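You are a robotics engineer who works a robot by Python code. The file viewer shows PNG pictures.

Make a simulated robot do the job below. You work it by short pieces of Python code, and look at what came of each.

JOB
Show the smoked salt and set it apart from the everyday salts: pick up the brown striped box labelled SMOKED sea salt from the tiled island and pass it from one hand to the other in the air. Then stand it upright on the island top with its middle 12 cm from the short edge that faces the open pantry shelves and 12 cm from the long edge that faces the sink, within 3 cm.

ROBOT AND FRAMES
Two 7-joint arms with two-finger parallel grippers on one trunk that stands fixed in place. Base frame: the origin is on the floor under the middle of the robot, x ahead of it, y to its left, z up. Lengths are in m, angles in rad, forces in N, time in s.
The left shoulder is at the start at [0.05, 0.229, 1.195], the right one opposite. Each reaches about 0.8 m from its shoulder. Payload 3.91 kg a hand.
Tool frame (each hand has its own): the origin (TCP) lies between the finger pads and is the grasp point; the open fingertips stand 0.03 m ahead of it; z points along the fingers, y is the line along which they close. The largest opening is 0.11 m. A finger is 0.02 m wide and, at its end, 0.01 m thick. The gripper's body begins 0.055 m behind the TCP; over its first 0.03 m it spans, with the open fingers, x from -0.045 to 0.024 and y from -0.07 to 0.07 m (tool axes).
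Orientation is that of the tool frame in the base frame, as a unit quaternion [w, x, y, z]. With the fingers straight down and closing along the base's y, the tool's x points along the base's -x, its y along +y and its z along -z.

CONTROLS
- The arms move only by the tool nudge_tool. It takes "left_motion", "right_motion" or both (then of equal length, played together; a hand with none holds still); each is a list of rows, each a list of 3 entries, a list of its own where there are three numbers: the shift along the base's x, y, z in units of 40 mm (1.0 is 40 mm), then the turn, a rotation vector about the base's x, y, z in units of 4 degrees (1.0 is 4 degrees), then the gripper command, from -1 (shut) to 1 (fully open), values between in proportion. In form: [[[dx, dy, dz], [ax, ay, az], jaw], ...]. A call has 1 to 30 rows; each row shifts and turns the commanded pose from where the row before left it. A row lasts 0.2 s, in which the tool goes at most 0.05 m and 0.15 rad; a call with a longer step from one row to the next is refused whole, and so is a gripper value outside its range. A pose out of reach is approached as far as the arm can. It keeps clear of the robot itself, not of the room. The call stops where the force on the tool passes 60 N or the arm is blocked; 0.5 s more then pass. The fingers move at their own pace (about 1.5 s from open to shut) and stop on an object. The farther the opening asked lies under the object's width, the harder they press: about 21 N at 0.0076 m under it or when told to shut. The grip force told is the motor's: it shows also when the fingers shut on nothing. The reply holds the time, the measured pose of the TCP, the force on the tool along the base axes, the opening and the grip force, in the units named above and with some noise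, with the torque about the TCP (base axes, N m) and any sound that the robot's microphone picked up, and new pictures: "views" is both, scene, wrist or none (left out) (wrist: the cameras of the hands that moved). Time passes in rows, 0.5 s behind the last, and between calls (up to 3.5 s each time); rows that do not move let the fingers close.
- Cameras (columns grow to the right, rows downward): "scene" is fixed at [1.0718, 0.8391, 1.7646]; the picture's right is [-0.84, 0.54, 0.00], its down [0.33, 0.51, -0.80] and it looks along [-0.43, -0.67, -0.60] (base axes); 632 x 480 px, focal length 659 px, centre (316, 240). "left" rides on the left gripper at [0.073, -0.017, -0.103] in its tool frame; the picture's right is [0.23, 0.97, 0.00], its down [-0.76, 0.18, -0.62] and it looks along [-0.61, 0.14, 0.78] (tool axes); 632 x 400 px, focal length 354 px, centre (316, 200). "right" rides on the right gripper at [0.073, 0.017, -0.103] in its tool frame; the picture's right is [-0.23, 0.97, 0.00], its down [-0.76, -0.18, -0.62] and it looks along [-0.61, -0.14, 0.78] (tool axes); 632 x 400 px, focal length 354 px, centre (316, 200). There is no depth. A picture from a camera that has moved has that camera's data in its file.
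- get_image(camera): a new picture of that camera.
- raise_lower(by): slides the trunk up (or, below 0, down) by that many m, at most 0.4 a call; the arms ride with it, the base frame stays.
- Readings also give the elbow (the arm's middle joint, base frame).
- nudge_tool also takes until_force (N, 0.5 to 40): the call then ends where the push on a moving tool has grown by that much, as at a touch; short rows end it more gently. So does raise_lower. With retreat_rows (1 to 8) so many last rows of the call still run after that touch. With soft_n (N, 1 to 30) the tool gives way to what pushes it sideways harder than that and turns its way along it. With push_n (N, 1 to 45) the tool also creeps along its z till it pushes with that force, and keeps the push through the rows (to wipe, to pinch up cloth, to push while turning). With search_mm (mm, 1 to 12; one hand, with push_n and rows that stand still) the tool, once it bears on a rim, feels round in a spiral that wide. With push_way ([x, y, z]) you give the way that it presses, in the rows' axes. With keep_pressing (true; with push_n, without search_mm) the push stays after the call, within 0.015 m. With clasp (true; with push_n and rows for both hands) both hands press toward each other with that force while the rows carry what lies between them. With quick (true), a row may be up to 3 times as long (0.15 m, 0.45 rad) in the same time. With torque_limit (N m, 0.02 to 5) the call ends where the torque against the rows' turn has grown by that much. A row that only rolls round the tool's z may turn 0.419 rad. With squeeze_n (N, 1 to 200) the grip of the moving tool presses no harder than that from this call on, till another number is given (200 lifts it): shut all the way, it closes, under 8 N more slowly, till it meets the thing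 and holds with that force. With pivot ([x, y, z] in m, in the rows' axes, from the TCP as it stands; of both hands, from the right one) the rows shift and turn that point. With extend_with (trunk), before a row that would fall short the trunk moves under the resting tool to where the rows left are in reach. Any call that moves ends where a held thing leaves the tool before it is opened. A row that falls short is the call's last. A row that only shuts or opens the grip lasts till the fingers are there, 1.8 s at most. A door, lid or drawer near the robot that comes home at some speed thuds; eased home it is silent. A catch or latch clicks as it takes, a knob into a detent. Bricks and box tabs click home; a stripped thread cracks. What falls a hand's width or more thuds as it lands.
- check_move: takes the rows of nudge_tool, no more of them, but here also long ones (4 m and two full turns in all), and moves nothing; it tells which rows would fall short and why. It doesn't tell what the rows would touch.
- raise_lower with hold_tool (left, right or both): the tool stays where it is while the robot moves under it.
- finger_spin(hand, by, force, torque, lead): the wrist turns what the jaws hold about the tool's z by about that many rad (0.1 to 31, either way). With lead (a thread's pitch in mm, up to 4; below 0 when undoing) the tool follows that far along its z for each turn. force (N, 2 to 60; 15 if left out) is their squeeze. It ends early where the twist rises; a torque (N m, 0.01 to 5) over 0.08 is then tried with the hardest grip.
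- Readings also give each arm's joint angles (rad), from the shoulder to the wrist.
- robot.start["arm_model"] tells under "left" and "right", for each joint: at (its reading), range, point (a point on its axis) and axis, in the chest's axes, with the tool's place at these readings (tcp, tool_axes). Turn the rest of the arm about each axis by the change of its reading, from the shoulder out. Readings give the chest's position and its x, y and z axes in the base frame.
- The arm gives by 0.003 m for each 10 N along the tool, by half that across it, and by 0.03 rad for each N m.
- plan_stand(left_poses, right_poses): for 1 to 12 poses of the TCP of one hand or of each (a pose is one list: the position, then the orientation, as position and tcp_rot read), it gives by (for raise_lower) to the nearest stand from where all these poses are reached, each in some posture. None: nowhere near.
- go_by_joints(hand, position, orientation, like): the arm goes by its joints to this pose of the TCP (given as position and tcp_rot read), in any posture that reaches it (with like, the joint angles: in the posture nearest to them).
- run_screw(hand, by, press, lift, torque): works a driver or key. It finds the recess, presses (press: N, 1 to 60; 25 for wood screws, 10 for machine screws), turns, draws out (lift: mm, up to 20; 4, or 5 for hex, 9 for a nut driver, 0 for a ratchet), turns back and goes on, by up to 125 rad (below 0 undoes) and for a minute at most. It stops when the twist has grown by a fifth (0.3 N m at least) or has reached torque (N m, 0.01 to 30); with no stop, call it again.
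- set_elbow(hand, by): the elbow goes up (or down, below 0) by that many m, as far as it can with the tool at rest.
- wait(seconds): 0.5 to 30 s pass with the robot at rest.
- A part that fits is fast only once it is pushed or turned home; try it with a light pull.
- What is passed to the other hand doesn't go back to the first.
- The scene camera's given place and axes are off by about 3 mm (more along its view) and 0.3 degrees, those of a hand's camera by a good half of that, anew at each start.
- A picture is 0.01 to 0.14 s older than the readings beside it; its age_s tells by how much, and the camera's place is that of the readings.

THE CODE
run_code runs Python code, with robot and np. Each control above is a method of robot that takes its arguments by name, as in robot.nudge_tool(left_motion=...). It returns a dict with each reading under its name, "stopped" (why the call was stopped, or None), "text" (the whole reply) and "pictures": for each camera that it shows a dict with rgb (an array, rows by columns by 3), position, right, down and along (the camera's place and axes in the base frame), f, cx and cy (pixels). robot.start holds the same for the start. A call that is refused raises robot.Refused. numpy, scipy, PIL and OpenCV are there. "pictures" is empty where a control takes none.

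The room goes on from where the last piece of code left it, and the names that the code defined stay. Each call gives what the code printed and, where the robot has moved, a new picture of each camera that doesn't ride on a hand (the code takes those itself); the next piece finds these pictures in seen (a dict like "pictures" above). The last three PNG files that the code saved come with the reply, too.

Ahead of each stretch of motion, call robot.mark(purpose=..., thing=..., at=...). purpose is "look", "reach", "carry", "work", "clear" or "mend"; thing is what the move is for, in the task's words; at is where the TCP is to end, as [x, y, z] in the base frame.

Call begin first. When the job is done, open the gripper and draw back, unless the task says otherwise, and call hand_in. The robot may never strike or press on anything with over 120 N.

Request:
begin()

```text
The code runs in /workdir/runs/start0.
time: 0.0
left_position: [0.3484, 0.2283, 1.1948]
left_tcp_rot: [0.0, 0.0, 1.0, 0.001]
left_ft_force: [-0.4, -0.5, -0.5]
left_torque: [0.0, -0.02, -0.04]
left_gripper_width: 0.1101
left_finger_force: 0.1
left_joint angles: [-0.426, 2.281, 0.857, 2.04, 2.271, -1.525, 0.902]
left_elbow: [0.1502, 0.4566, 1.3829]
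right_position: [0.4592, -0.1237, 1.1874]
right_tcp_rot: [0.0, 0.001, 1.0, -0.001]
right_ft_force: [-0.9, 0.5, 0.6]
right_torque: [0.04, -0.02, -0.01]
right_gripper_width: 0.1099
right_finger_force: 0.1
right_joint angles: [1.782, 0.513, -1.278, 1.569, -1.372, 1.963, -2.019]
right_elbow: [0.3217, -0.3639, 1.2598]
trunk travel left (down, up): [-0.415, 0.088]
chest position: [0.0003, 0.0002, 1.1948]
chest axes: [[1.0, 0.0004, 0.0], [-0.0004, 1.0, 0.0], [0.0, 0.0, 1.0]]
at 0 s; pictures: scene
```

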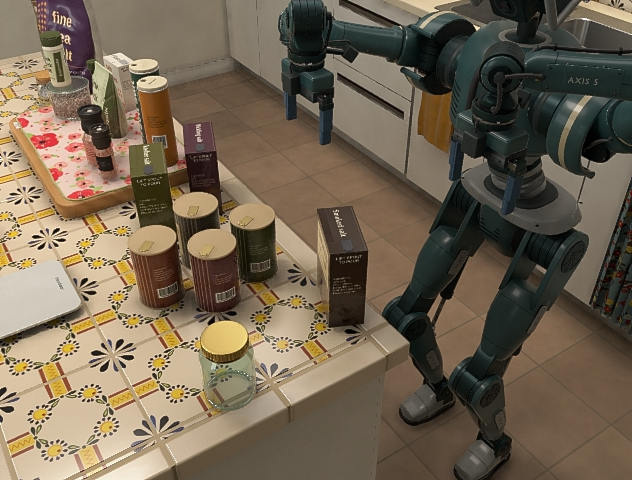

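```python
from PIL import Image
import json
print(robot.start.keys())
for k,v in robot.start.items():
    if k not in('pictures','text'): print(k,v)
pics={}
for c in ['scene','left','right']:
    r=robot.get_image(camera=c)
    p=r['pictures'][c]; pics[c]=p
    print(c,{k:v for k,v in p.items() if k!='rgb'})
    im=Image.fromarray(p['rgb']); im=im.resize((im.width*2,im.height*2),Image.LANCZOS); im.save(f'{c}0.png')
```

```text
dict_keys(['stopped', 'text', 'time', 'left_position', 'left_tcp_rot', 'left_ft_force', 'left_torque', 'left_gripper_width', 'left_finger_force', 'left_joint angles', 'left_elbow', 'right_position', 'right_tcp_rot', 'right_ft_force', 'right_torque', 'right_gripper_width', 'right_finger_force', 'right_joint angles', 'right_elbow', 'trunk travel left (down, up)', 'chest position', 'chest axes', 'pictures', 'arm_model'])
stopped None
time 0.0
left_position [0.3484, 0.2283, 1.1948]
left_tcp_rot [0.0, 0.0, 1.0, 0.001]
left_ft_force [-0.4, -0.5, -0.5]
left_torque [0.0, -0.02, -0.04]
left_gripper_width 0.1101
left_finger_force 0.1
left_joint angles [-0.426, 2.281, 0.857, 2.04, 2.271, -1.525, 0.902]
left_elbow [0.1502, 0.4566, 1.3829]
right_position [0.4592, -0.1237, 1.1874]
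right_tcp_rot [0.0, 0.001, 1.0, -0.001]
right_ft_force [-0.9, 0.5, 0.6]
right_torque [0.04, -0.02, -0.01]
right_gripper_width 0.1099
right_finger_force 0.1
right_joint angles [1.782, 0.513, -1.278, 1.569, -1.372, 1.963, -2.019]
right_elbow [0.3217, -0.3639, 1.2598]
trunk travel left (down, up) [-0.415, 0.088]
chest position [0.0003, 0.0002, 1.1948]
chest axes [[1.0, 0.0004, 0.0], [-0.0004, 1.0, 0.0], [0.0, 0.0, 1.0]]
arm_model {'left': {'at': [-0.42534, 2.2808, 0.85748, 2.04081, 2.27032, -1.52629, 0.90268], 'range': [[-1.15192, 2.96706], [-0.40143, 2.56563], [-2.56563, 2.56563], [0.03491, 2.51327], [-2.86234, 2.86234], [-2.00713, 2.00713], [-3.00197, 3.00197]], 'point': [[0.05, 0.1646, 0.0], [0.05, 0.229, 0.0], [0.075, 0.2995, 0.0552], [0.15, 0.4542, 0.1891], [0.2219, 0.3881, 0.1978], [0.3485, 0.2284, 0.1888], [0.3486, 0.2284, 0.1338]], 'axis': [[0.0, -1.0, 0.0], [0.9109, 0.0, -0.4126], [-0.269, -0.7584, -0.5938], [0.4841, 0.4265, -0.764], [-0.6205, 0.783, 0.0438], [-0.7837, -0.6211, -0.0005], [-0.0008, 0.0002, 1.0]], 'slides': [False, False, False, False, False, False, False], 'tcp': [0.3487, 0.2284, -0.0012], 'tool_axes': [[-1.0, -0.002, -0.0008], [-0.002, 1.0, -0.0002], [0.0008, -0.0002, -1.0]]}, 'right': {'at': [1.78216, 0.51225, -1.27688, 1.56818, -1.37253, 1.96262, -2.019], 'range': [[-1.15192, 2.96706], [-0.40143, 2.56563], [-2.56563, 2.56563], [0.03491, 2.51327], [-2.86234, 2.86234], [-2.00713, 2.00713], [-3.00197, 3.00197]], 'point': [[0.05, -0.1646, 0.0], [0.05, -0.229, 0.0], [0.1293, -0.2746, 0.017], [0.3222, -0.3643, 0.0643], [0.3776, -0.2942, 0.1046], [0.4592, -0.1242, 0.1826], [0.4592, -0.1242, 0.1276]], 'axis': [[0.0, -1.0, 0.0], [0.2097, 0.0, -0.9778], [0.8522, -0.4902, 0.1828], [-0.3396, -0.2526, 0.906], [0.4001, 0.833, 0.3822], [-0.9014, 0.4329, 0.0001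], [0.0, 0.0003, -1.0]], 'slides': [False, False, False, False, False, False, False], 'tcp': [0.4592, -0.1242, -0.0074], 'tool_axes': [[-1.0, -0.0004, 0.0], [-0.0004, 1.0, 0.0003], [0.0, 0.0003, -1.0]]}}
scene {'position': array([1.0718, 0.8391, 1.7646]), 'right': array([-0.8387,  0.5447,  0.    ]), 'down': array([ 0.3287,  0.5061, -0.7974]), 'along': array([-0.4343, -0.6688, -0.6034]), 'f': 659.4, 'cx': 316.0, 'cy': 240.0, 'age_s': 0.019}
left {'position': array([0.2775, 0.2112, 1.2968]), 'right': array([-0.2304,  0.9731, -0.0017]), 'down': array([0.7598, 0.181 , 0.6245]), 'along': array([ 0.6079,  0.1426, -0.7811]), 'f': 353.7, 'cx': 316.0, 'cy': 200.0, 'age_s': 0.021}
right {'position': array([ 0.3872, -0.106 ,  1.29  ]), 'right': array([2.270e-01, 9.739e-01, 6.000e-04]), 'down': array([ 0.7619, -0.178 ,  0.6227]), 'along': array([ 0.6065, -0.1409, -0.7825]), 'f': 353.7, 'cx': 316.0, 'cy': 200.0, 'age_s': 0.038}
at 0 s; pictures: scene0.png, left0.png, right0.png
```

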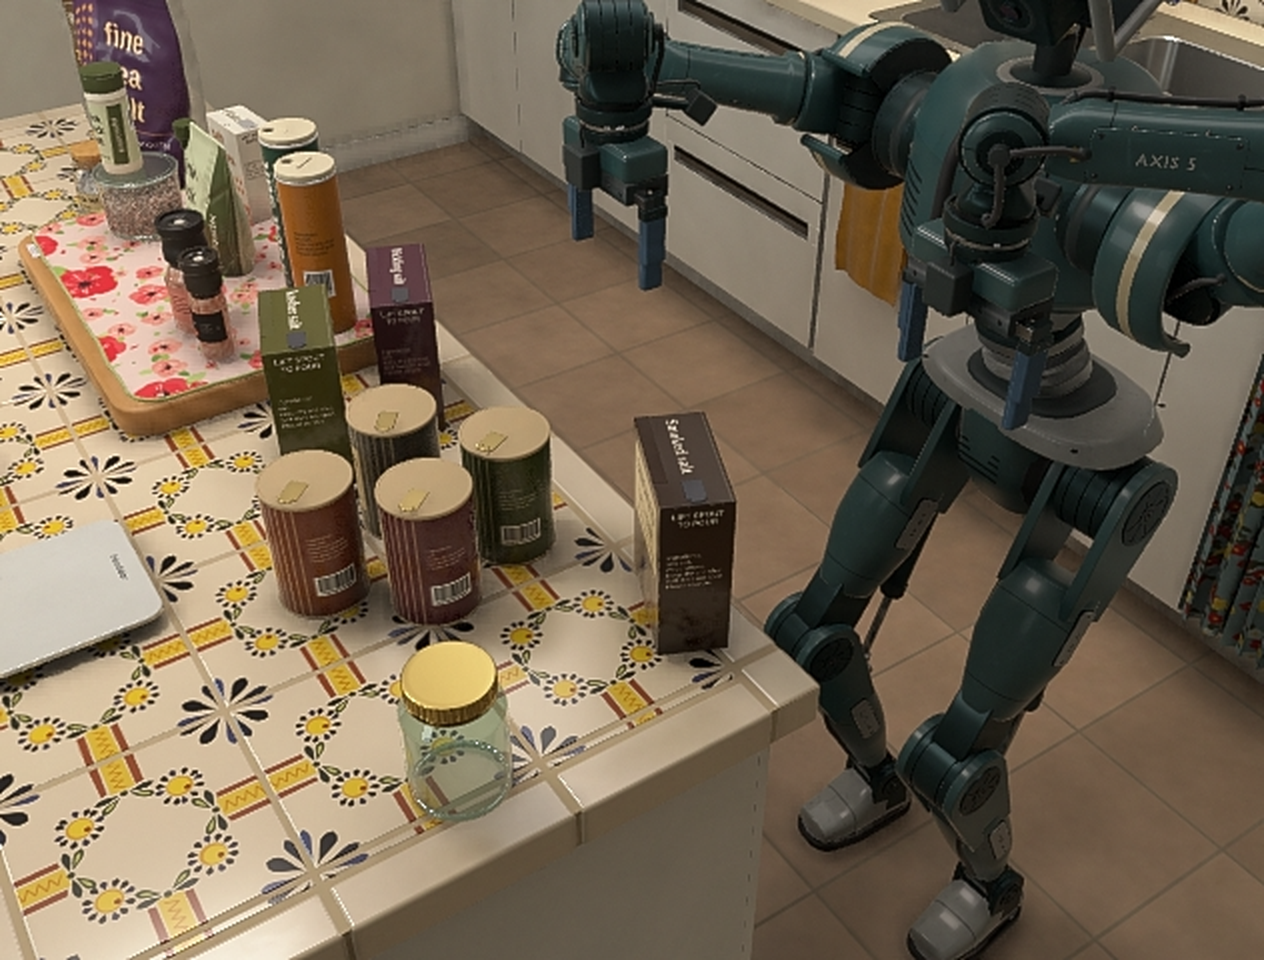

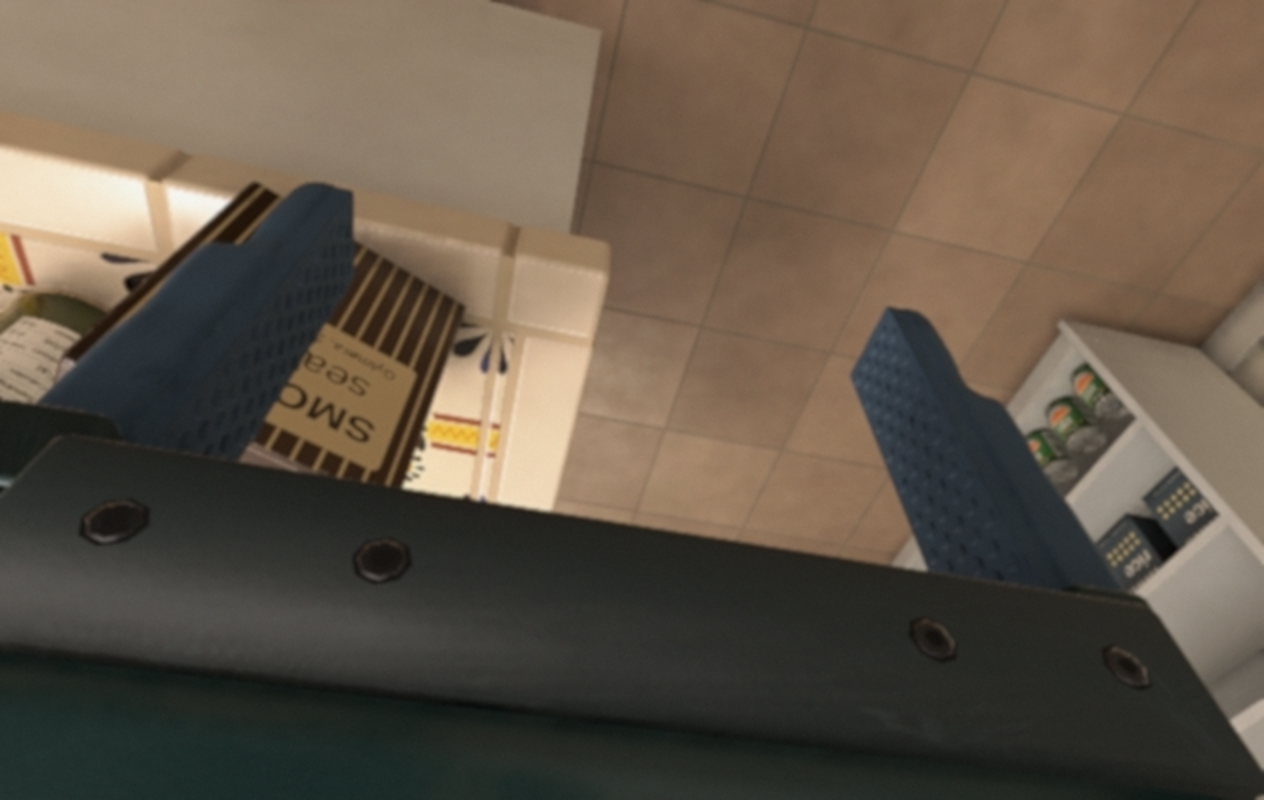

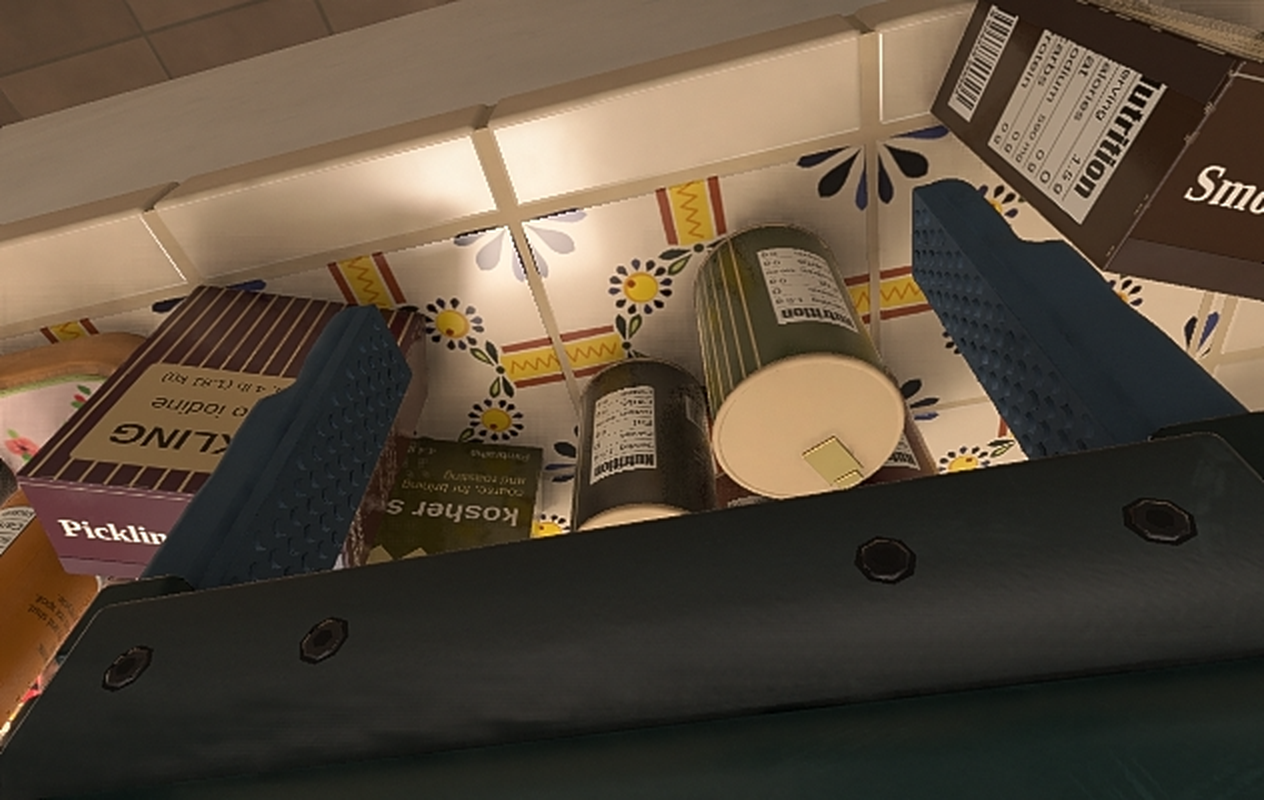

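```python
from PIL import ImageDraw
def crop(p,box,s,name,step=10,pts=None):
    im=Image.fromarray(p['rgb']).crop(box)
    im=im.resize((im.width*s,im.height*s),Image.BICUBIC)
    d=ImageDraw.Draw(im)
    x0,y0,x1,y1=box
    for x in range((x0//step+1)*step,x1,step):
        X=(x-x0)*s
        d.line([(X,0),(X,6)],fill=(0,255,255)); 
        if x%(2*step)==0:d.text((X-8,8),str(x),fill=(0,255,255))
        for y in range((y0//step+1)*step,y1,step):
            Y=(y-y0)*s
            d.point([(X,Y),(X+1,Y),(X,Y+1),(X+1,Y+1)],fill=(0,255,255))
    for y in range((y0//step+1)*step,y1,step):
        Y=(y-y0)*s
        d.line([(0,Y),(6,Y)],fill=(0,255,255)); d.text((8,Y-5),str(y),fill=(0,255,255))
    if pts is not None:
        for u,v in pts:
            X,Y=(u-x0)*s,(v-y0)*s
            d.ellipse([X-3,Y-3,X+3,Y+3],outline=(255,0,0))
    im.save(name)
def ray(p,u,v):
    d=np.array(p['along'])+np.array(p['right'])*(u-p['cx'])/p['f']+np.array(p['down'])*(v-p['cy'])/p['f']
    return np.array(p['position']),d/np.linalg.norm(d)
def onz(p,u,v,z):
    o,d=ray(p,u,v); return o+d*(z-o[2])/d[2]
def proj(p,X):
    d=np.array(X)-np.array(p['position']); z=d@p['along']
    return np.array([p['cx']+p['f']*(d@p['right'])/z,p['cy']+p['f']*(d@p['down'])/z])
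def tri(obs):
    A=np.zeros((3,3));b=np.zeros(3)
    for p,u,v in obs:
        o,d=ray(p,u,v);M=np.eye(3)-np.outer(d,d);A+=M;b+=M@o
    X=np.linalg.solve(A,b)
    return X,[np.round(proj(p,X)-[u,v],1) for p,u,v in obs]
crop(pics['scene'],(280,190,430,390),6,'a.png')
crop(pics['left'],(20,50,330,270),4,'b.png')
crop(pics['right'],(380,0,632,170),5,'c.png')
```

```text
at 0 s; pictures: a.png, b.png, c.png
```

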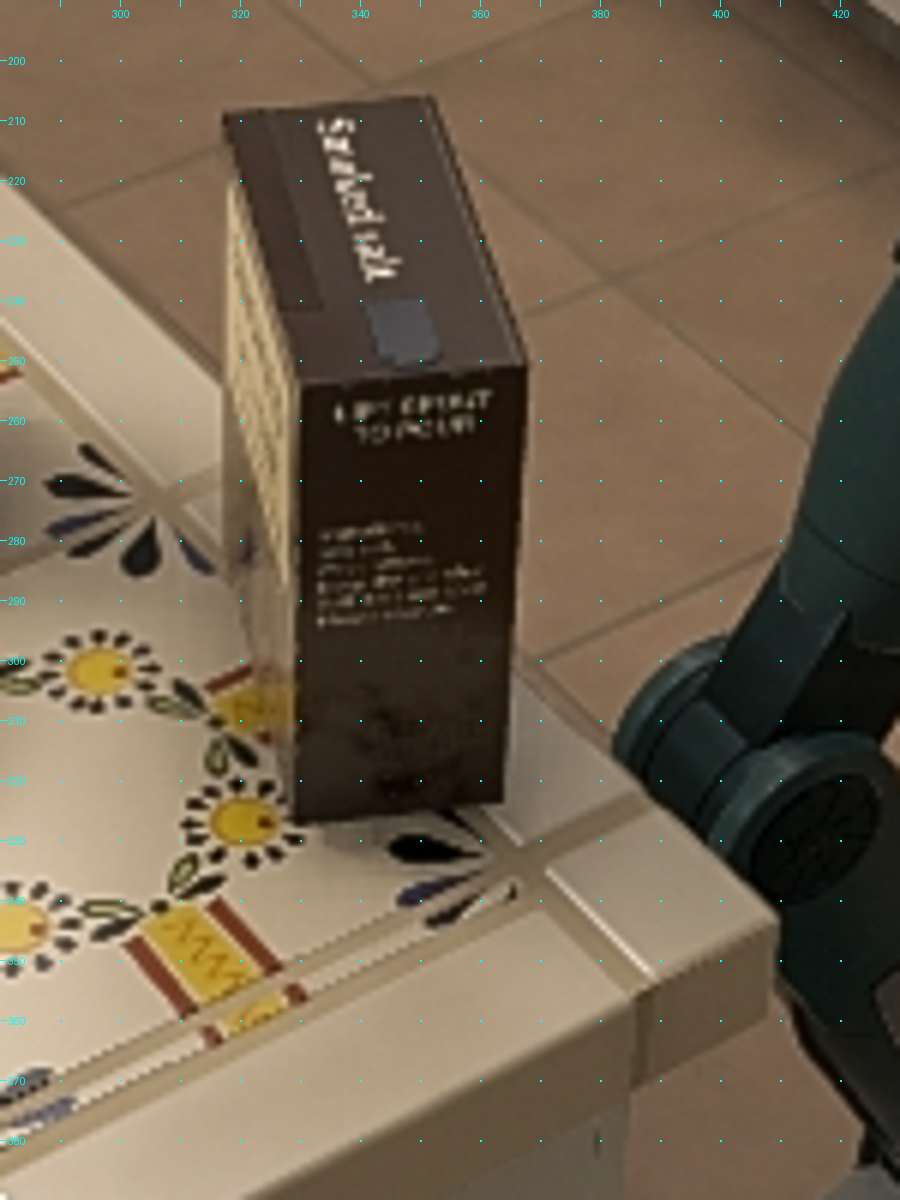

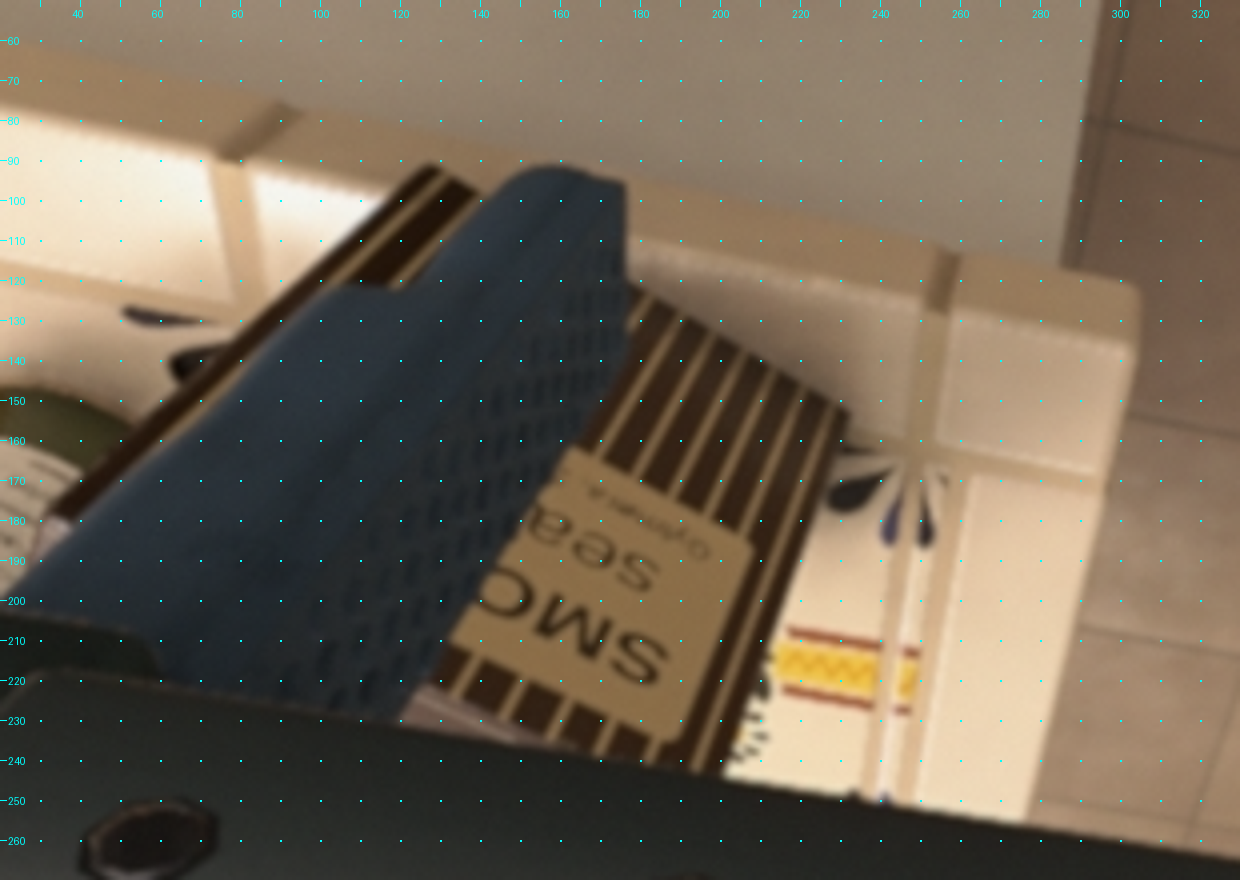

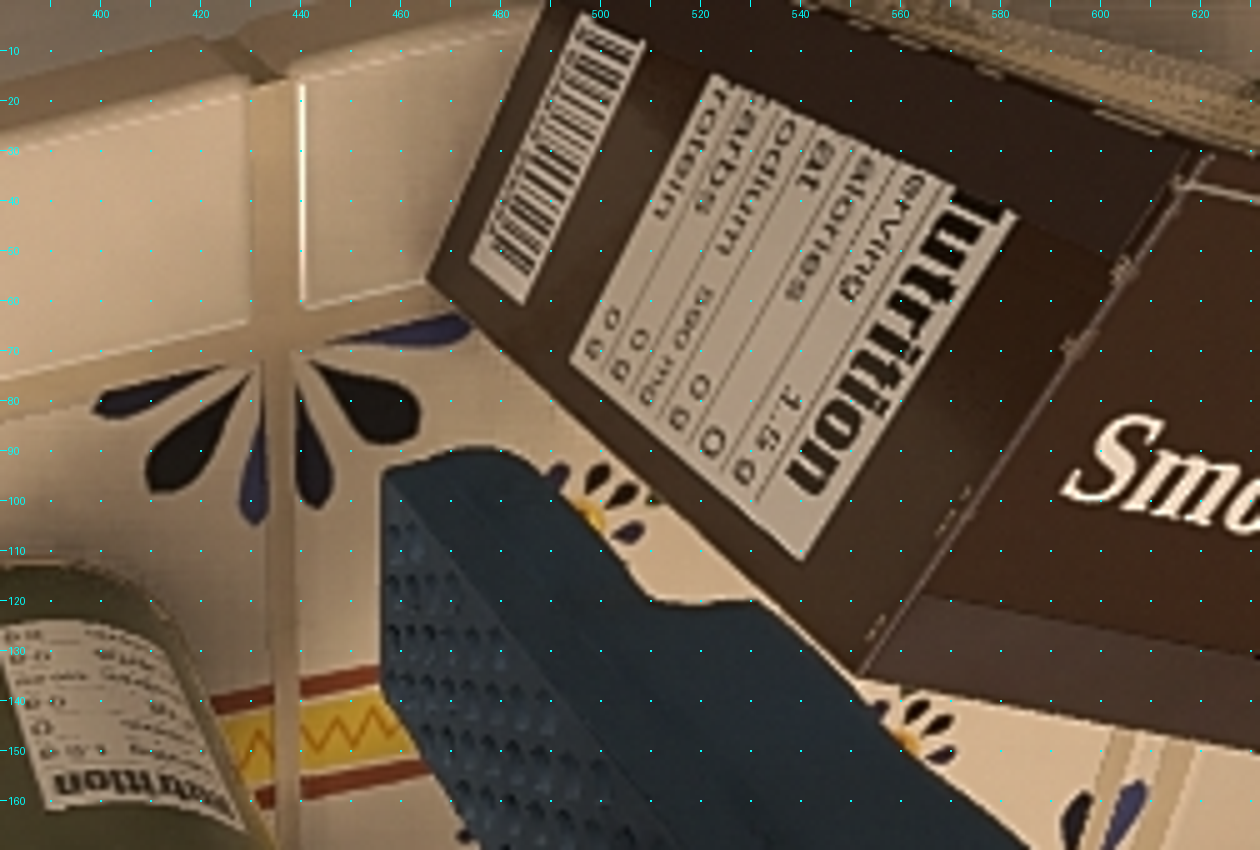

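```python
np.set_printoptions(precision=4,suppress=True)
S,L,R=pics['scene'],pics['left'],pics['right']
print('island corner',tri([(S,409.5,343),(L,303.5,136.5)]))
print('grout cross',tri([(S,367,334),(L,250,163)]))
print('grout cross2',tri([(S,306,273),(L,83,129),(R,435.5,68)]))
print('box top +x,-y',tri([(S,317,209),(R,551.5,135.5)]))
print('box top -x,-y',tri([(S,352,205.8),(R,621,29),(L,31,178)]))
print('box bot +x,-y',tri([(S,317,287),(R,465,56)]))
print('box bot -x,+y',tri([(S,363.7,323.5),(L,232.5,153)]))
```

```text
island corner (array([0.4845, 0.2421, 0.9138]), [array([1. , 0.5]), array([-1.5,  0.6])])
grout cross (array([0.5359, 0.184 , 0.9155]), [array([0.6, 0.4]), array([-1. ,  0.4])])
grout cross2 (array([ 0.5354, -0.0151,  0.9165]), [array([2.3, 0.9]), array([-1.1,  1.8]), array([-2.7,  1.9])])
box top +x,-y (array([0.53  , 0.0142, 1.0876]), [array([1.8, 0.3]), array([-3.8,  4.6])])
box top -x,-y (array([0.4709, 0.0405, 1.0862]), [array([1.8, 0.9]), array([-3.5,  4.5]), array([-3.6,  0.8])])
box bot +x,-y (array([0.5343, 0.0193, 0.9063]), [array([1.1, 0.1]), array([-1.4,  2.1])])
box bot -x,+y (array([0.5258, 0.1607, 0.9167]), [array([0.8, 0.5]), array([-1.4,  0.5])])
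at 0 s; pictures: none, as the robot has not moved
```

```python
crop(S,(160,110,330,300),6,'a.png')
crop(R,(0,0,330,300),4,'b.png')
def Rq(q):
    from scipy.spatial.transform import Rotation as Ro
    return Ro.from_quat([q[1],q[2],q[3],q[0]])
from scipy.spatial.transform import Rotation as Ro
pts=[]
for h in['left','right']:
    P=np.array(robot.start[h+'_position']);Q=Rq(robot.start[h+'_tcp_rot'])
    for sy in(-1,1):
        for x in(-.01,.01):
            for y in(.055,.065):
                pts.append(proj(S,P+Q.apply([x,sy*y,.03])))
crop(S,(270,70,540,230),5,'c.png',pts=pts)
```

```text
at 0 s; pictures: a.png, b.png, c.png
```

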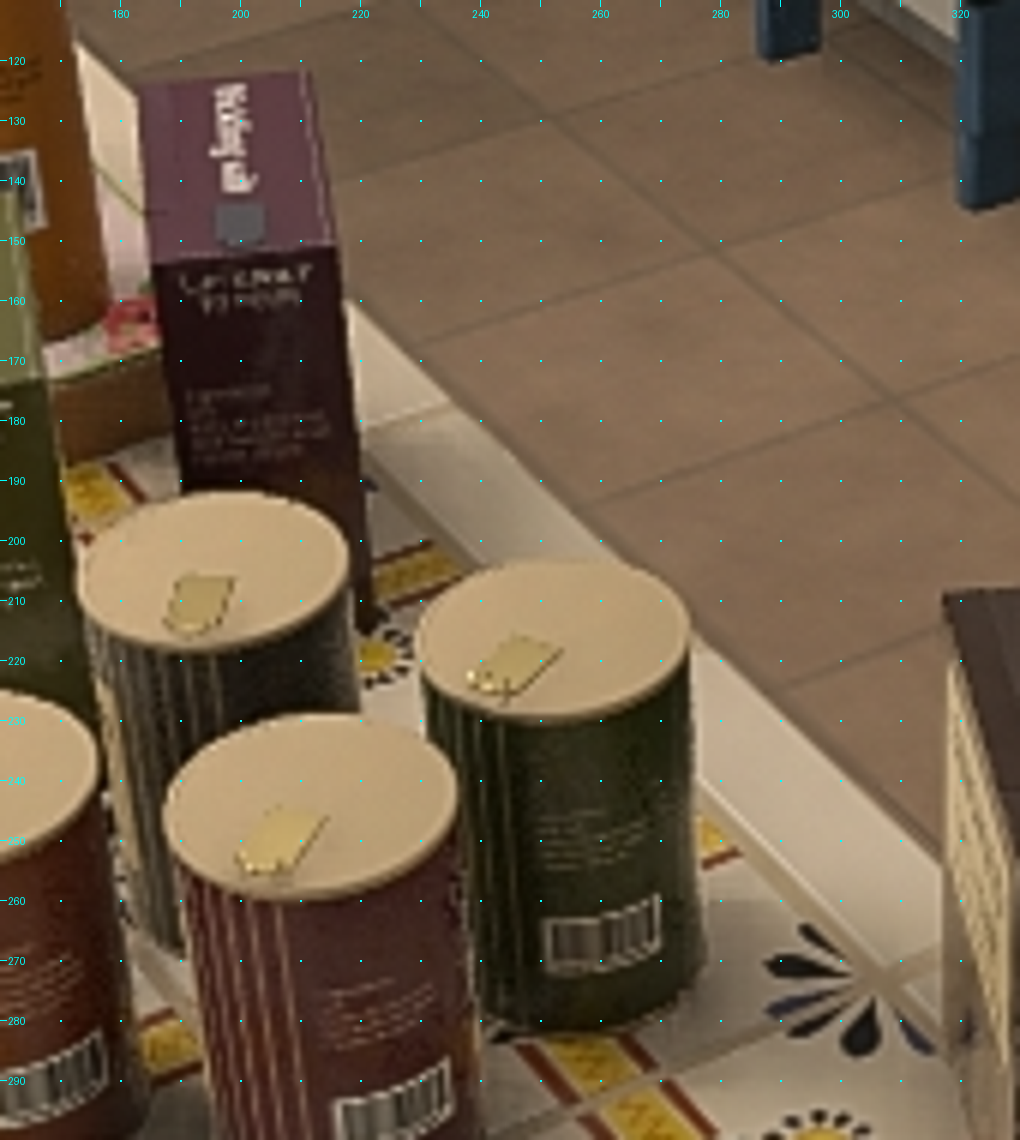

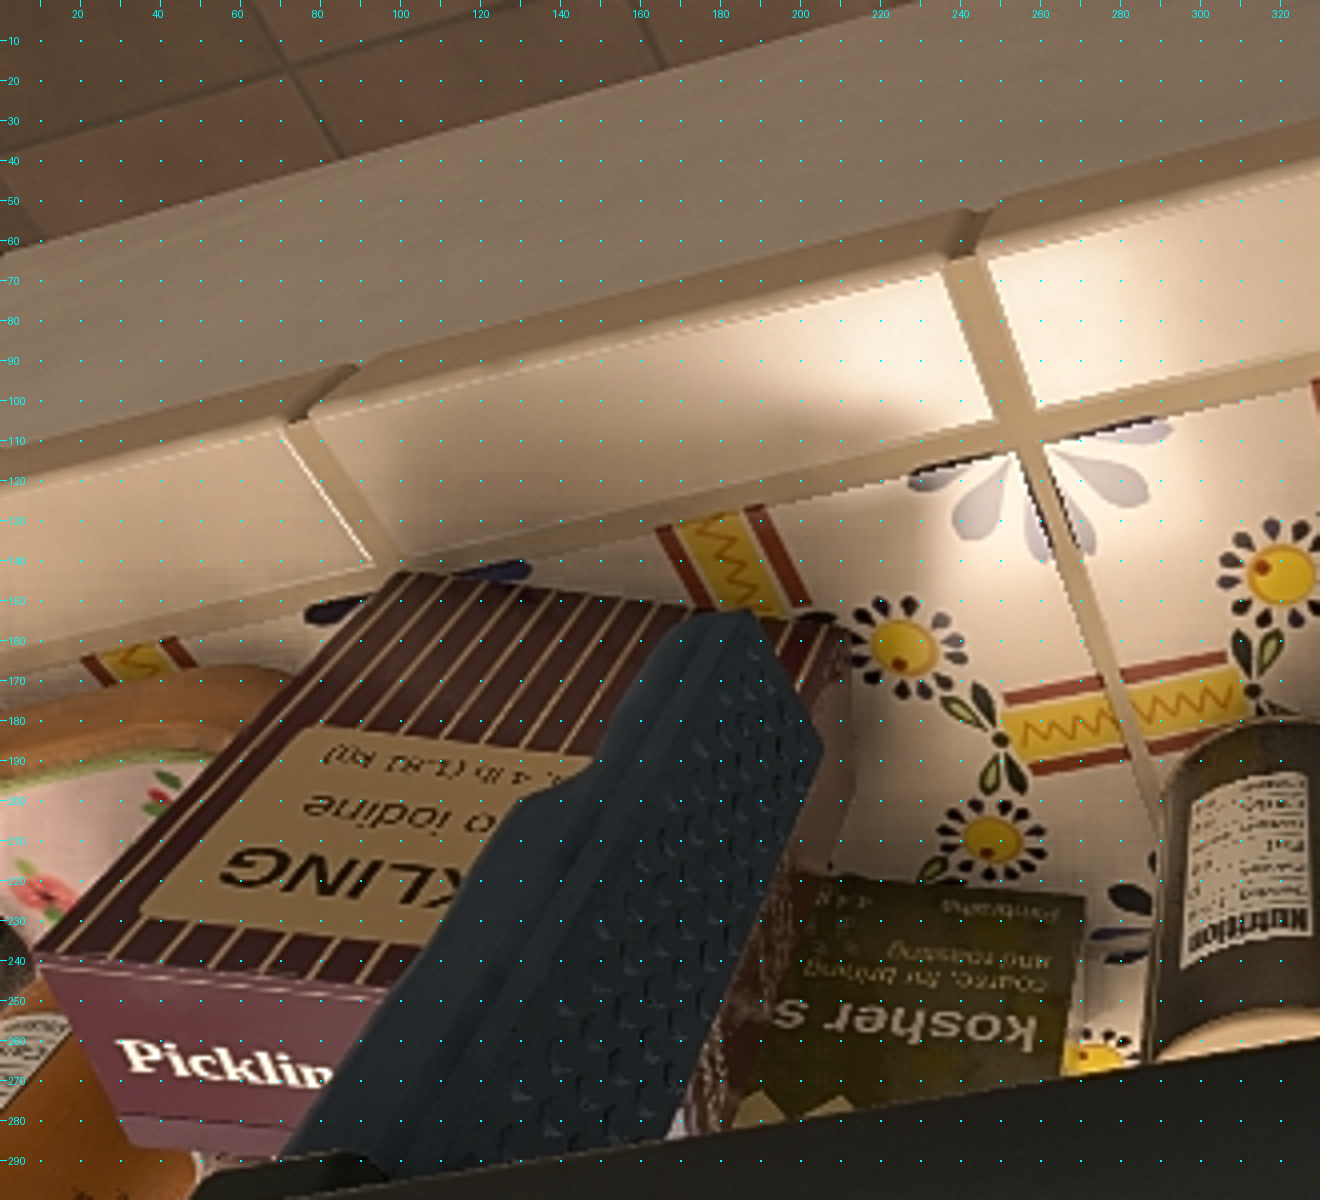

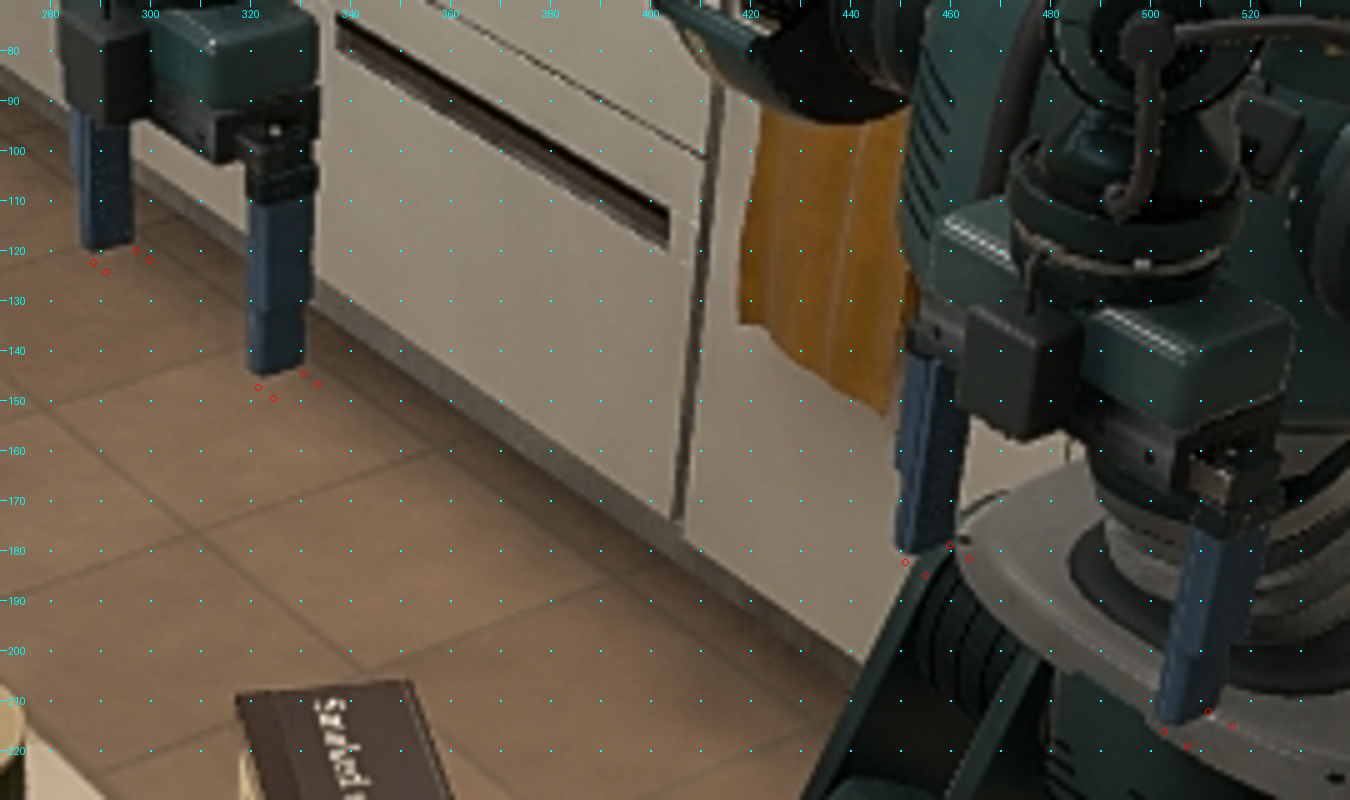

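```python
from scipy.optimize import least_squares
def adj(p,e):
    q=dict(p); r=Ro.from_rotvec(e[3:6])
    q['position']=np.array(p['position'])+e[:3]
    for k in('right','down','along'): q[k]=r.apply(p[k])
    return q
def corner(b,sx,sy,t):
    cx,cy,yaw,w,l,h,z=b
    return np.array([cx,cy,z])+Ro.from_euler('z',yaw).apply([sx*w/2,sy*l/2,t*h])
boxobs=[('S',1,-1,1,317,209),('S',-1,-1,1,352,205.8),('S',1,1,1,330,253.8),('S',-1,1,1,368,250.7),('S',1,1,0,329,327),('S',-1,1,0,363.7,323.5),
('R',1,-1,1,551.5,135.5),('R',-1,-1,1,621,29),('R',1,-1,0,465,56),('L',-1,-1,1,31,178),('L',-1,-1,0,127.5,90.5),('L',-1,1,0,232.5,153)]
free=[[('S',409.5,343),('L',303.5,136.5)],[('S',367,334),('L',250,163)],[('S',306,273),('L',83,129),('R',435.5,68)],
[('S',222.3,219),('R',226,162)],
[('S',211.5,121.5),('R',8.5,239)],[('S',182.5,124),('R',33,286)],[('S',246,220.7),('R',416.5,230.5)]]
X0=[tri([({'S':S,'L':L,'R':R}[c],u,v) for c,u,v in o])[0] for o in free]
tips=[]
for h,sy,uv in [('right',-1,(288.7,120.2)),('right',1,(322,145.2)),('left',-1,(452.5,180.8)),('left',1,(505,215.2))]:
    tips.append((np.array(robot.start[h+'_position'])+Rq(robot.start[h+'_tcp_rot']).apply([-.009,.064 if sy>0 else -.055,.029]),uv))
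def res(x):
    C={'S':adj(S,x[0:6]),'L':adj(L,x[6:12]),'R':adj(R,x[12:18])}
    b=x[18:25]; r=[]
    r+=list(x[0:3]/.003)+list(x[3:6]/.005)
    for i in(6,12): r+=list(x[i:i+3]/.002)+list(x[i+3:i+6]/.0035)
    for c,sx,sy,t,u,v in boxobs: r+=list((proj(C[c],corner(b,sx,sy,t))-[u,v])/.8)
    for i,o in enumerate(free):
        X=x[25+3*i:28+3*i]
        for c,u,v in o: r+=list((proj(C[c],X)-[u,v])/.8)
        if i<4: r.append((X[2]-b[6])/.002)
    for X,uv in tips: r+=list((proj(C['S'],X)-uv)/1.5)
    return np.array(r)
x0=np.r_[np.zeros(18),.53,.09,-.36,.06,.13,.17,.915,np.ravel(X0)]
sol=least_squares(res,x0,x_scale=.01); x=sol.x
print(x[:18].reshape(3,6)); B=x[18:25]; print('box',B,np.degrees(B[2])); print(x[25:].reshape(-1,3)); print(np.round(sol.fun,1))
eS=x[:6]; Sc=adj(S,eS); Lc=adj(L,x[6:12]); Rc=adj(R,x[12:18]); zt=B[6]
print('long edge',[onz(Sc,u,v,zt) for u,v in[(218,160),(260,200),(316,254),(387,322),(409.5,343)]])
print('long edge R',[onz(Rc,u,v,zt) for u,v in[(0,121),(150,85),(330,39)]])
print('short edge',[onz(Sc,u,v,zt) for u,v in[(321,389),(176,463)]],[onz(Lc,u,v,zt) for u,v in[(276.5,255),(303.5,136.5)]])
for n,u,v in[('green',252,216.5),('maroon',212,244),('black',195.5,205),('red',153,240)]:
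    print(n,onz(Sc,u,v,x[25+3*6+2]))
print('jar base',onz(Sc,230,389,zt))
```

```text
[[-0.001   0.0004 -0.0012  0.0044 -0.0007 -0.0024]
 [-0.0008  0.0016 -0.0004  0.0013  0.0009  0.002 ]
 [ 0.0006 -0.0006 -0.0001 -0.0004  0.002  -0.0025]]
box [ 0.5274  0.0909 -0.4168  0.0645  0.1324  0.1698  0.913 ] -23.87816297689743
[[ 0.4835  0.2464  0.9112]
 [ 0.5352  0.188   0.9126]
 [ 0.5351 -0.0129  0.9124]
 [ 0.5932 -0.2707  0.9133]
 [ 0.5344 -0.4087  1.0759]
 [ 0.5936 -0.434   1.0755]
 [ 0.6331 -0.0671  1.0465]]
[-0.3  0.1 -0.4  0.9 -0.1 -0.5 -0.4  0.8 -0.2  0.4  0.3  0.6  0.3 -0.3
 -0.  -0.1  0.6 -0.7  0.1  0.2 -0.   0.2  0.1  0.4  0.2 -0.5 -0.4  0.6
 -0.2 -0.1 -0.6 -0.6  0.6  0.8  0.1  0.2  0.  -0.1 -0.3 -0.6  0.2 -0.6
  0.3 -0.5 -0.   0.4 -0.9 -0.5 -0.5  0.5 -0.1 -0.2  0.6 -0.1  0.1  1.
 -0.5 -0.5 -0.3 -0.5 -0.2  0.1 -0.3  0.2  0.1  0.2 -0.   0.1  0.   0.1
 -0.   0.  -0.1 -0.   0.  -0.   0.3  0.3  0.2  0.3  0.4  0.3 -0.  -0.1]
long edge [array([ 0.4857, -0.5068,  0.913 ]), array([ 0.4854, -0.2908,  0.913 ]), array([ 0.4863, -0.0529,  0.913 ]), array([0.4865, 0.1848, 0.913 ]), array([0.4857, 0.248 , 0.913 ])]
long edge R [array([ 0.4816, -0.504 ,  0.913 ]), array([ 0.4831, -0.3136,  0.913 ]), array([ 0.4821, -0.1145,  0.913 ])]
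short edge [array([0.6736, 0.249 , 0.913 ]), array([0.9291, 0.2481, 0.913 ])] [array([0.6974, 0.2489, 0.913 ]), array([0.4821, 0.2462, 0.913 ])]
green [ 0.6172 -0.073   1.0465]
maroon [ 0.7175 -0.0374  1.0465]
black [ 0.6899 -0.1659  1.0465]
red [ 0.8009 -0.1055  1.0465]
jar base [0.7987 0.1676 0.913 ]
at 0 s; pictures: none, as the robot has not moved
```

```python
eL=x[6:12].copy(); eR=x[12:18].copy()
AM=robot.start['arm_model']
def fk(h,q,chest=np.array([0,0,1.1948])):
    m=AM[h]; Rr=np.eye(3); t=np.zeros(3); P=[];A=[]
    for i in range(7):
        p=np.array(m['point'][i]);a=np.array(m['axis'][i]);a/=np.linalg.norm(a)
        P.append(Rr@p+t+chest);A.append(Rr@a)
        r=Ro.from_rotvec(a*(q[i]-m['at'][i])).as_matrix()
        t=t+Rr@(p-r@p);Rr=Rr@r
    return Rr@np.array(m['tcp'])+t+chest,Ro.from_matrix(Rr@np.array(m['tool_axes']).T),np.array(P),np.array(A)
def ik(h,q,p,r):
    q=np.array(q,float);rg=np.array(AM[h]['range'])
    for it in range(60):
        pp,rr,P,A=fk(h,q); e=np.r_[p-pp,.3*(r*rr.inv()).as_rotvec()]
        if np.linalg.norm(e)<1e-4:break
        J=np.r_[np.cross(A,pp-P).T,.3*A.T]
        q=np.clip(q+J.T@np.linalg.solve(J@J.T+1e-4*np.eye(6),e),rg[:,0]+.03,rg[:,1]-.03)
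    return q,np.linalg.norm(e)
def frame(z,xx):
    z=np.array(z,float);z/=np.linalg.norm(z);xx=np.array(xx,float);xx-=z*(xx@z);xx/=np.linalg.norm(xx)
    return Ro.from_matrix(np.c_[xx,np.cross(z,xx),z])
def wq(r): q=r.as_quat(); return [q[3],q[0],q[1],q[2]]
def path(p0,r0,ctrl,r1,n,rspan=(0,1),ease=True):
    from math import comb
    C=[np.array(p0)]+[np.array(c) for c in ctrl];k=len(C)-1
    rv=(r1*r0.inv()).as_rotvec();out=[]
    def ez(t): return .5*t+.5*(t*t*(3-2*t)) if ease else t
    for i in range(n+1):
        t=i/n;s=ez(t)
        p=sum(comb(k,j)*s**j*(1-s)**(k-j)*C[j] for j in range(k+1))
        sr=ez(np.clip((t-rspan[0])/(rspan[1]-rspan[0]),0,1))
        out.append((p,Ro.from_rotvec(rv*sr)*r0))
    return out
def rows(pa,jaw):
    return [[((b[0]-a[0])/.04).tolist(),((b[1]*a[1].inv()).as_rotvec()/np.radians(4)).tolist(),float(jaw)] for a,b in zip(pa[:-1],pa[1:])]
u=Ro.from_euler('z',B[2]).apply([0,1,0]); nrm=Ro.from_euler('z',B[2]).apply([1,0,0]); Z=np.array([0,0,1.])
bc=np.array([B[0],B[1],zt])
st=robot.start
pR0=np.array(st['right_position']);rR0=Rq(st['right_tcp_rot']);pL0=np.array(st['left_position']);rL0=Rq(st['left_tcp_rot'])
def sim(h,q,pa,every=5):
    for i,(p,r) in enumerate(pa):
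        q,e=ik(h,q,p,r)
        if i%every==0 or i==len(pa)-1:
            P=fk(h,q)[2];print(i,np.round(p,3),np.round(q,2),round(e,4),'elb',np.round(P[3],2),'wr',np.round(P[5],2))
    return q
for up,tilt in[(1,5),(-1,25)]:
    t=np.radians(tilt); rg=frame(u*np.cos(t)-Z*np.sin(t),Z*up)
    g=bc-u*.021+Z*.09; pre=g-u*.11+Z*.01
    pa=path(pR0,rR0,[pre-u*.07+Z*.05,pre],rg,25)
    print('up',up);sim('right',st['right_joint angles'],pa)
    print(robot.check_move(right_motion=rows(pa,1))['text'])
for s in(-1,1):
    rl=frame(-Z,u*s); pa=path(pL0,rL0,[[.45,.2,1.26],[.52,.09,1.25]],rl,25)
    print('left',s);q=sim('left',st['left_joint angles'],pa)
    pb=path(pa[-1][0],rl,[[.603,.128,1.055]],rl,5);sim('left',q,pb)
    print(robot.check_move(left_motion=rows(pa,1)+rows(pb,1))['text'])
```

```text
up 1
0 [ 0.459 -0.124  1.187] [ 1.78  0.51 -1.28  1.57 -1.37  1.96 -2.02] 0.0 elb [ 0.32 -0.36  1.26] wr [ 0.46 -0.12  1.38]
5 [ 0.456 -0.114  1.151] [ 1.65  0.59 -1.23  1.59 -1.27  1.8  -1.8 ] 0.0 elb [ 0.32 -0.38  1.22] wr [ 0.48 -0.16  1.34]
10 [ 0.455 -0.096  1.104] [ 1.43  0.71 -1.17  1.66 -1.16  1.48 -1.56] 0.0 elb [ 0.3  -0.42  1.17] wr [ 0.49 -0.2   1.26]
15 [ 0.459 -0.072  1.061] [ 1.15  0.83 -1.11  1.77 -1.08  1.03 -1.36] 0.0 elb [ 0.26 -0.44  1.11] wr [ 0.47 -0.23  1.16]
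20 [ 0.467 -0.048  1.03 ] [ 0.89  0.85 -1.09  1.86 -1.04  0.56 -1.21] 0.0 elb [ 0.23 -0.45  1.07] wr [ 0.43 -0.23  1.08]
25 [ 0.474 -0.029  1.013] [ 0.77  0.81 -1.12  1.91 -1.04  0.21 -1.09] 0.0 elb [ 0.21 -0.44  1.04] wr [ 0.4  -0.2   1.03]
every row is in reach
up -1
0 [ 0.459 -0.124  1.187] [ 1.78  0.51 -1.28  1.57 -1.37  1.96 -2.02] 0.0 elb [ 0.32 -0.36  1.26] wr [ 0.46 -0.12  1.38]
5 [ 0.456 -0.114  1.151] [ 1.69  0.61 -1.26  1.78 -1.49  1.77 -2.11] 0.0 elb [ 0.31 -0.39  1.23] wr [ 0.43 -0.13  1.34]
10 [ 0.455 -0.096  1.104] [ 1.53  0.73 -1.24  2.   -1.69  1.46 -2.28] 0.0 elb [ 0.29 -0.42  1.19] wr [ 0.4  -0.15  1.28]
15 [ 0.459 -0.072  1.061] [ 1.32  0.83 -1.26  2.11 -1.9   1.08 -2.52] 0.0 elb [ 0.27 -0.45  1.15] wr [ 0.38 -0.17  1.2 ]
20 [ 0.467 -0.048  1.03 ] [ 1.16  0.86 -1.29  2.07 -1.97  0.7  -2.86] 0.0 elb [ 0.25 -0.45  1.11] wr [ 0.39 -0.18  1.14]
25 [ 0.474 -0.029  1.013] [ 1.58  0.81 -1.92  1.97 -1.87  0.12 -2.97] 0.0001 elb [ 0.28 -0.44  1.19] wr [ 0.4  -0.19  1.09]
every row is in reach
left -1
0 [0.348 0.228 1.195] [-0.42  2.28  0.86  2.04  2.27 -1.53  0.9 ] 0.0 elb [0.15 0.45 1.38] wr [0.35 0.23 1.38]
5 [0.379 0.218 1.213] [-0.45  2.39  0.85  1.89  2.32 -1.53  1.01] 0.0 elb [0.17 0.43 1.4 ] wr [0.38 0.22 1.4 ]
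10 [0.42  0.195 1.233] [-0.53  2.54  0.88  1.68  2.36 -1.55  1.2 ] 0.0001 elb [0.19 0.39 1.42] wr [0.42 0.2  1.42]
15 [0.463 0.161 1.247] [-0.96  2.54  1.44  1.45  2.07 -1.83  1.64] 0.0194 elb [0.27 0.39 1.35] wr [0.46 0.18 1.44]
20 [0.498 0.122 1.251] [-1.07  2.54  1.57  1.27  1.96 -1.89  1.9 ] 0.0993 elb [0.28 0.39 1.32] wr [0.5  0.22 1.44]
25 [0.52 0.09 1.25] [-1.09  2.54  1.57  1.18  1.95 -1.88  2.07] 0.1552 elb [0.29 0.39 1.32] wr [0.52 0.24 1.44]
0 [0.52 0.09 1.25] [-1.09  2.54  1.57  1.18  1.95 -1.88  2.07] 0.1552 elb [0.29 0.39 1.32] wr [0.52 0.24 1.44]
5 [0.603 0.128 1.055] [-1.12  2.54  1.1   1.11  2.03 -1.39  1.83] 0.1818 elb [0.29 0.39 1.3 ] wr [0.58 0.29 1.31]
left hand would fall short: row 16, 17, 18, 19, 20, 21, 22, 23, 24, 25, 26, 27, 28, 29, 30 (row 16: joint 2 at its end (1 is at the shoulder); short by 0.014 m and 0.07 rad; another posture of the arm reaches the last pose; with extend_with the robot looks for a place from which the rows are in reach)
left 1
0 [0.348 0.228 1.195] [-0.42  2.28  0.86  2.04  2.27 -1.53  0.9 ] 0.0 elb [0.15 0.45 1.38] wr [0.35 0.23 1.38]
5 [0.379 0.218 1.213] [-0.52  2.35  0.94  1.89  2.27 -1.57  0.57] 0.0 elb [0.17 0.44 1.39] wr [0.38 0.22 1.4 ]
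10 [0.42  0.195 1.233] [-0.64  2.47  1.05  1.68  2.26 -1.63  0.1 ] 0.0 elb [0.21 0.41 1.39] wr [0.42 0.2  1.42]
15 [0.463 0.161 1.247] [-0.96  2.54  1.45  1.45  2.06 -1.84 -0.32] 0.0189 elb [0.27 0.39 1.34] wr [0.46 0.18 1.44]
20 [0.498 0.122 1.251] [-1.07  2.54  1.57  1.27  1.96 -1.89 -0.77] 0.0992 elb [0.28 0.39 1.32] wr [0.5  0.22 1.44]
25 [0.52 0.09 1.25] [-1.09  2.54  1.57  1.18  1.95 -1.88 -1.07] 0.1551 elb [0.29 0.39 1.32] wr [0.52 0.24 1.44]
0 [0.52 0.09 1.25] [-1.09  2.54  1.57  1.18  1.95 -1.88 -1.07] 0.1551 elb [0.29 0.39 1.32] wr [0.52 0.24 1.44]
5 [0.603 0.128 1.055] [-1.12  2.54  1.1   1.11  2.03 -1.39 -1.31] 0.1818 elb [0.29 0.39 1.3 ] wr [0.58 0.29 1.31]
left hand would fall short: row 15, 16, 17, 18, 19, 20, 21, 22, 23, 24, 25, 26, 27, 28, 29, 30 (row 15: joint 2 at its end (1 is at the shoulder); short by 0.003 m and 0.017 rad; another posture of the arm reaches the last pose; with extend_with the robot looks for a place from which the rows are in reach)
at 0 s; pictures: scene
```

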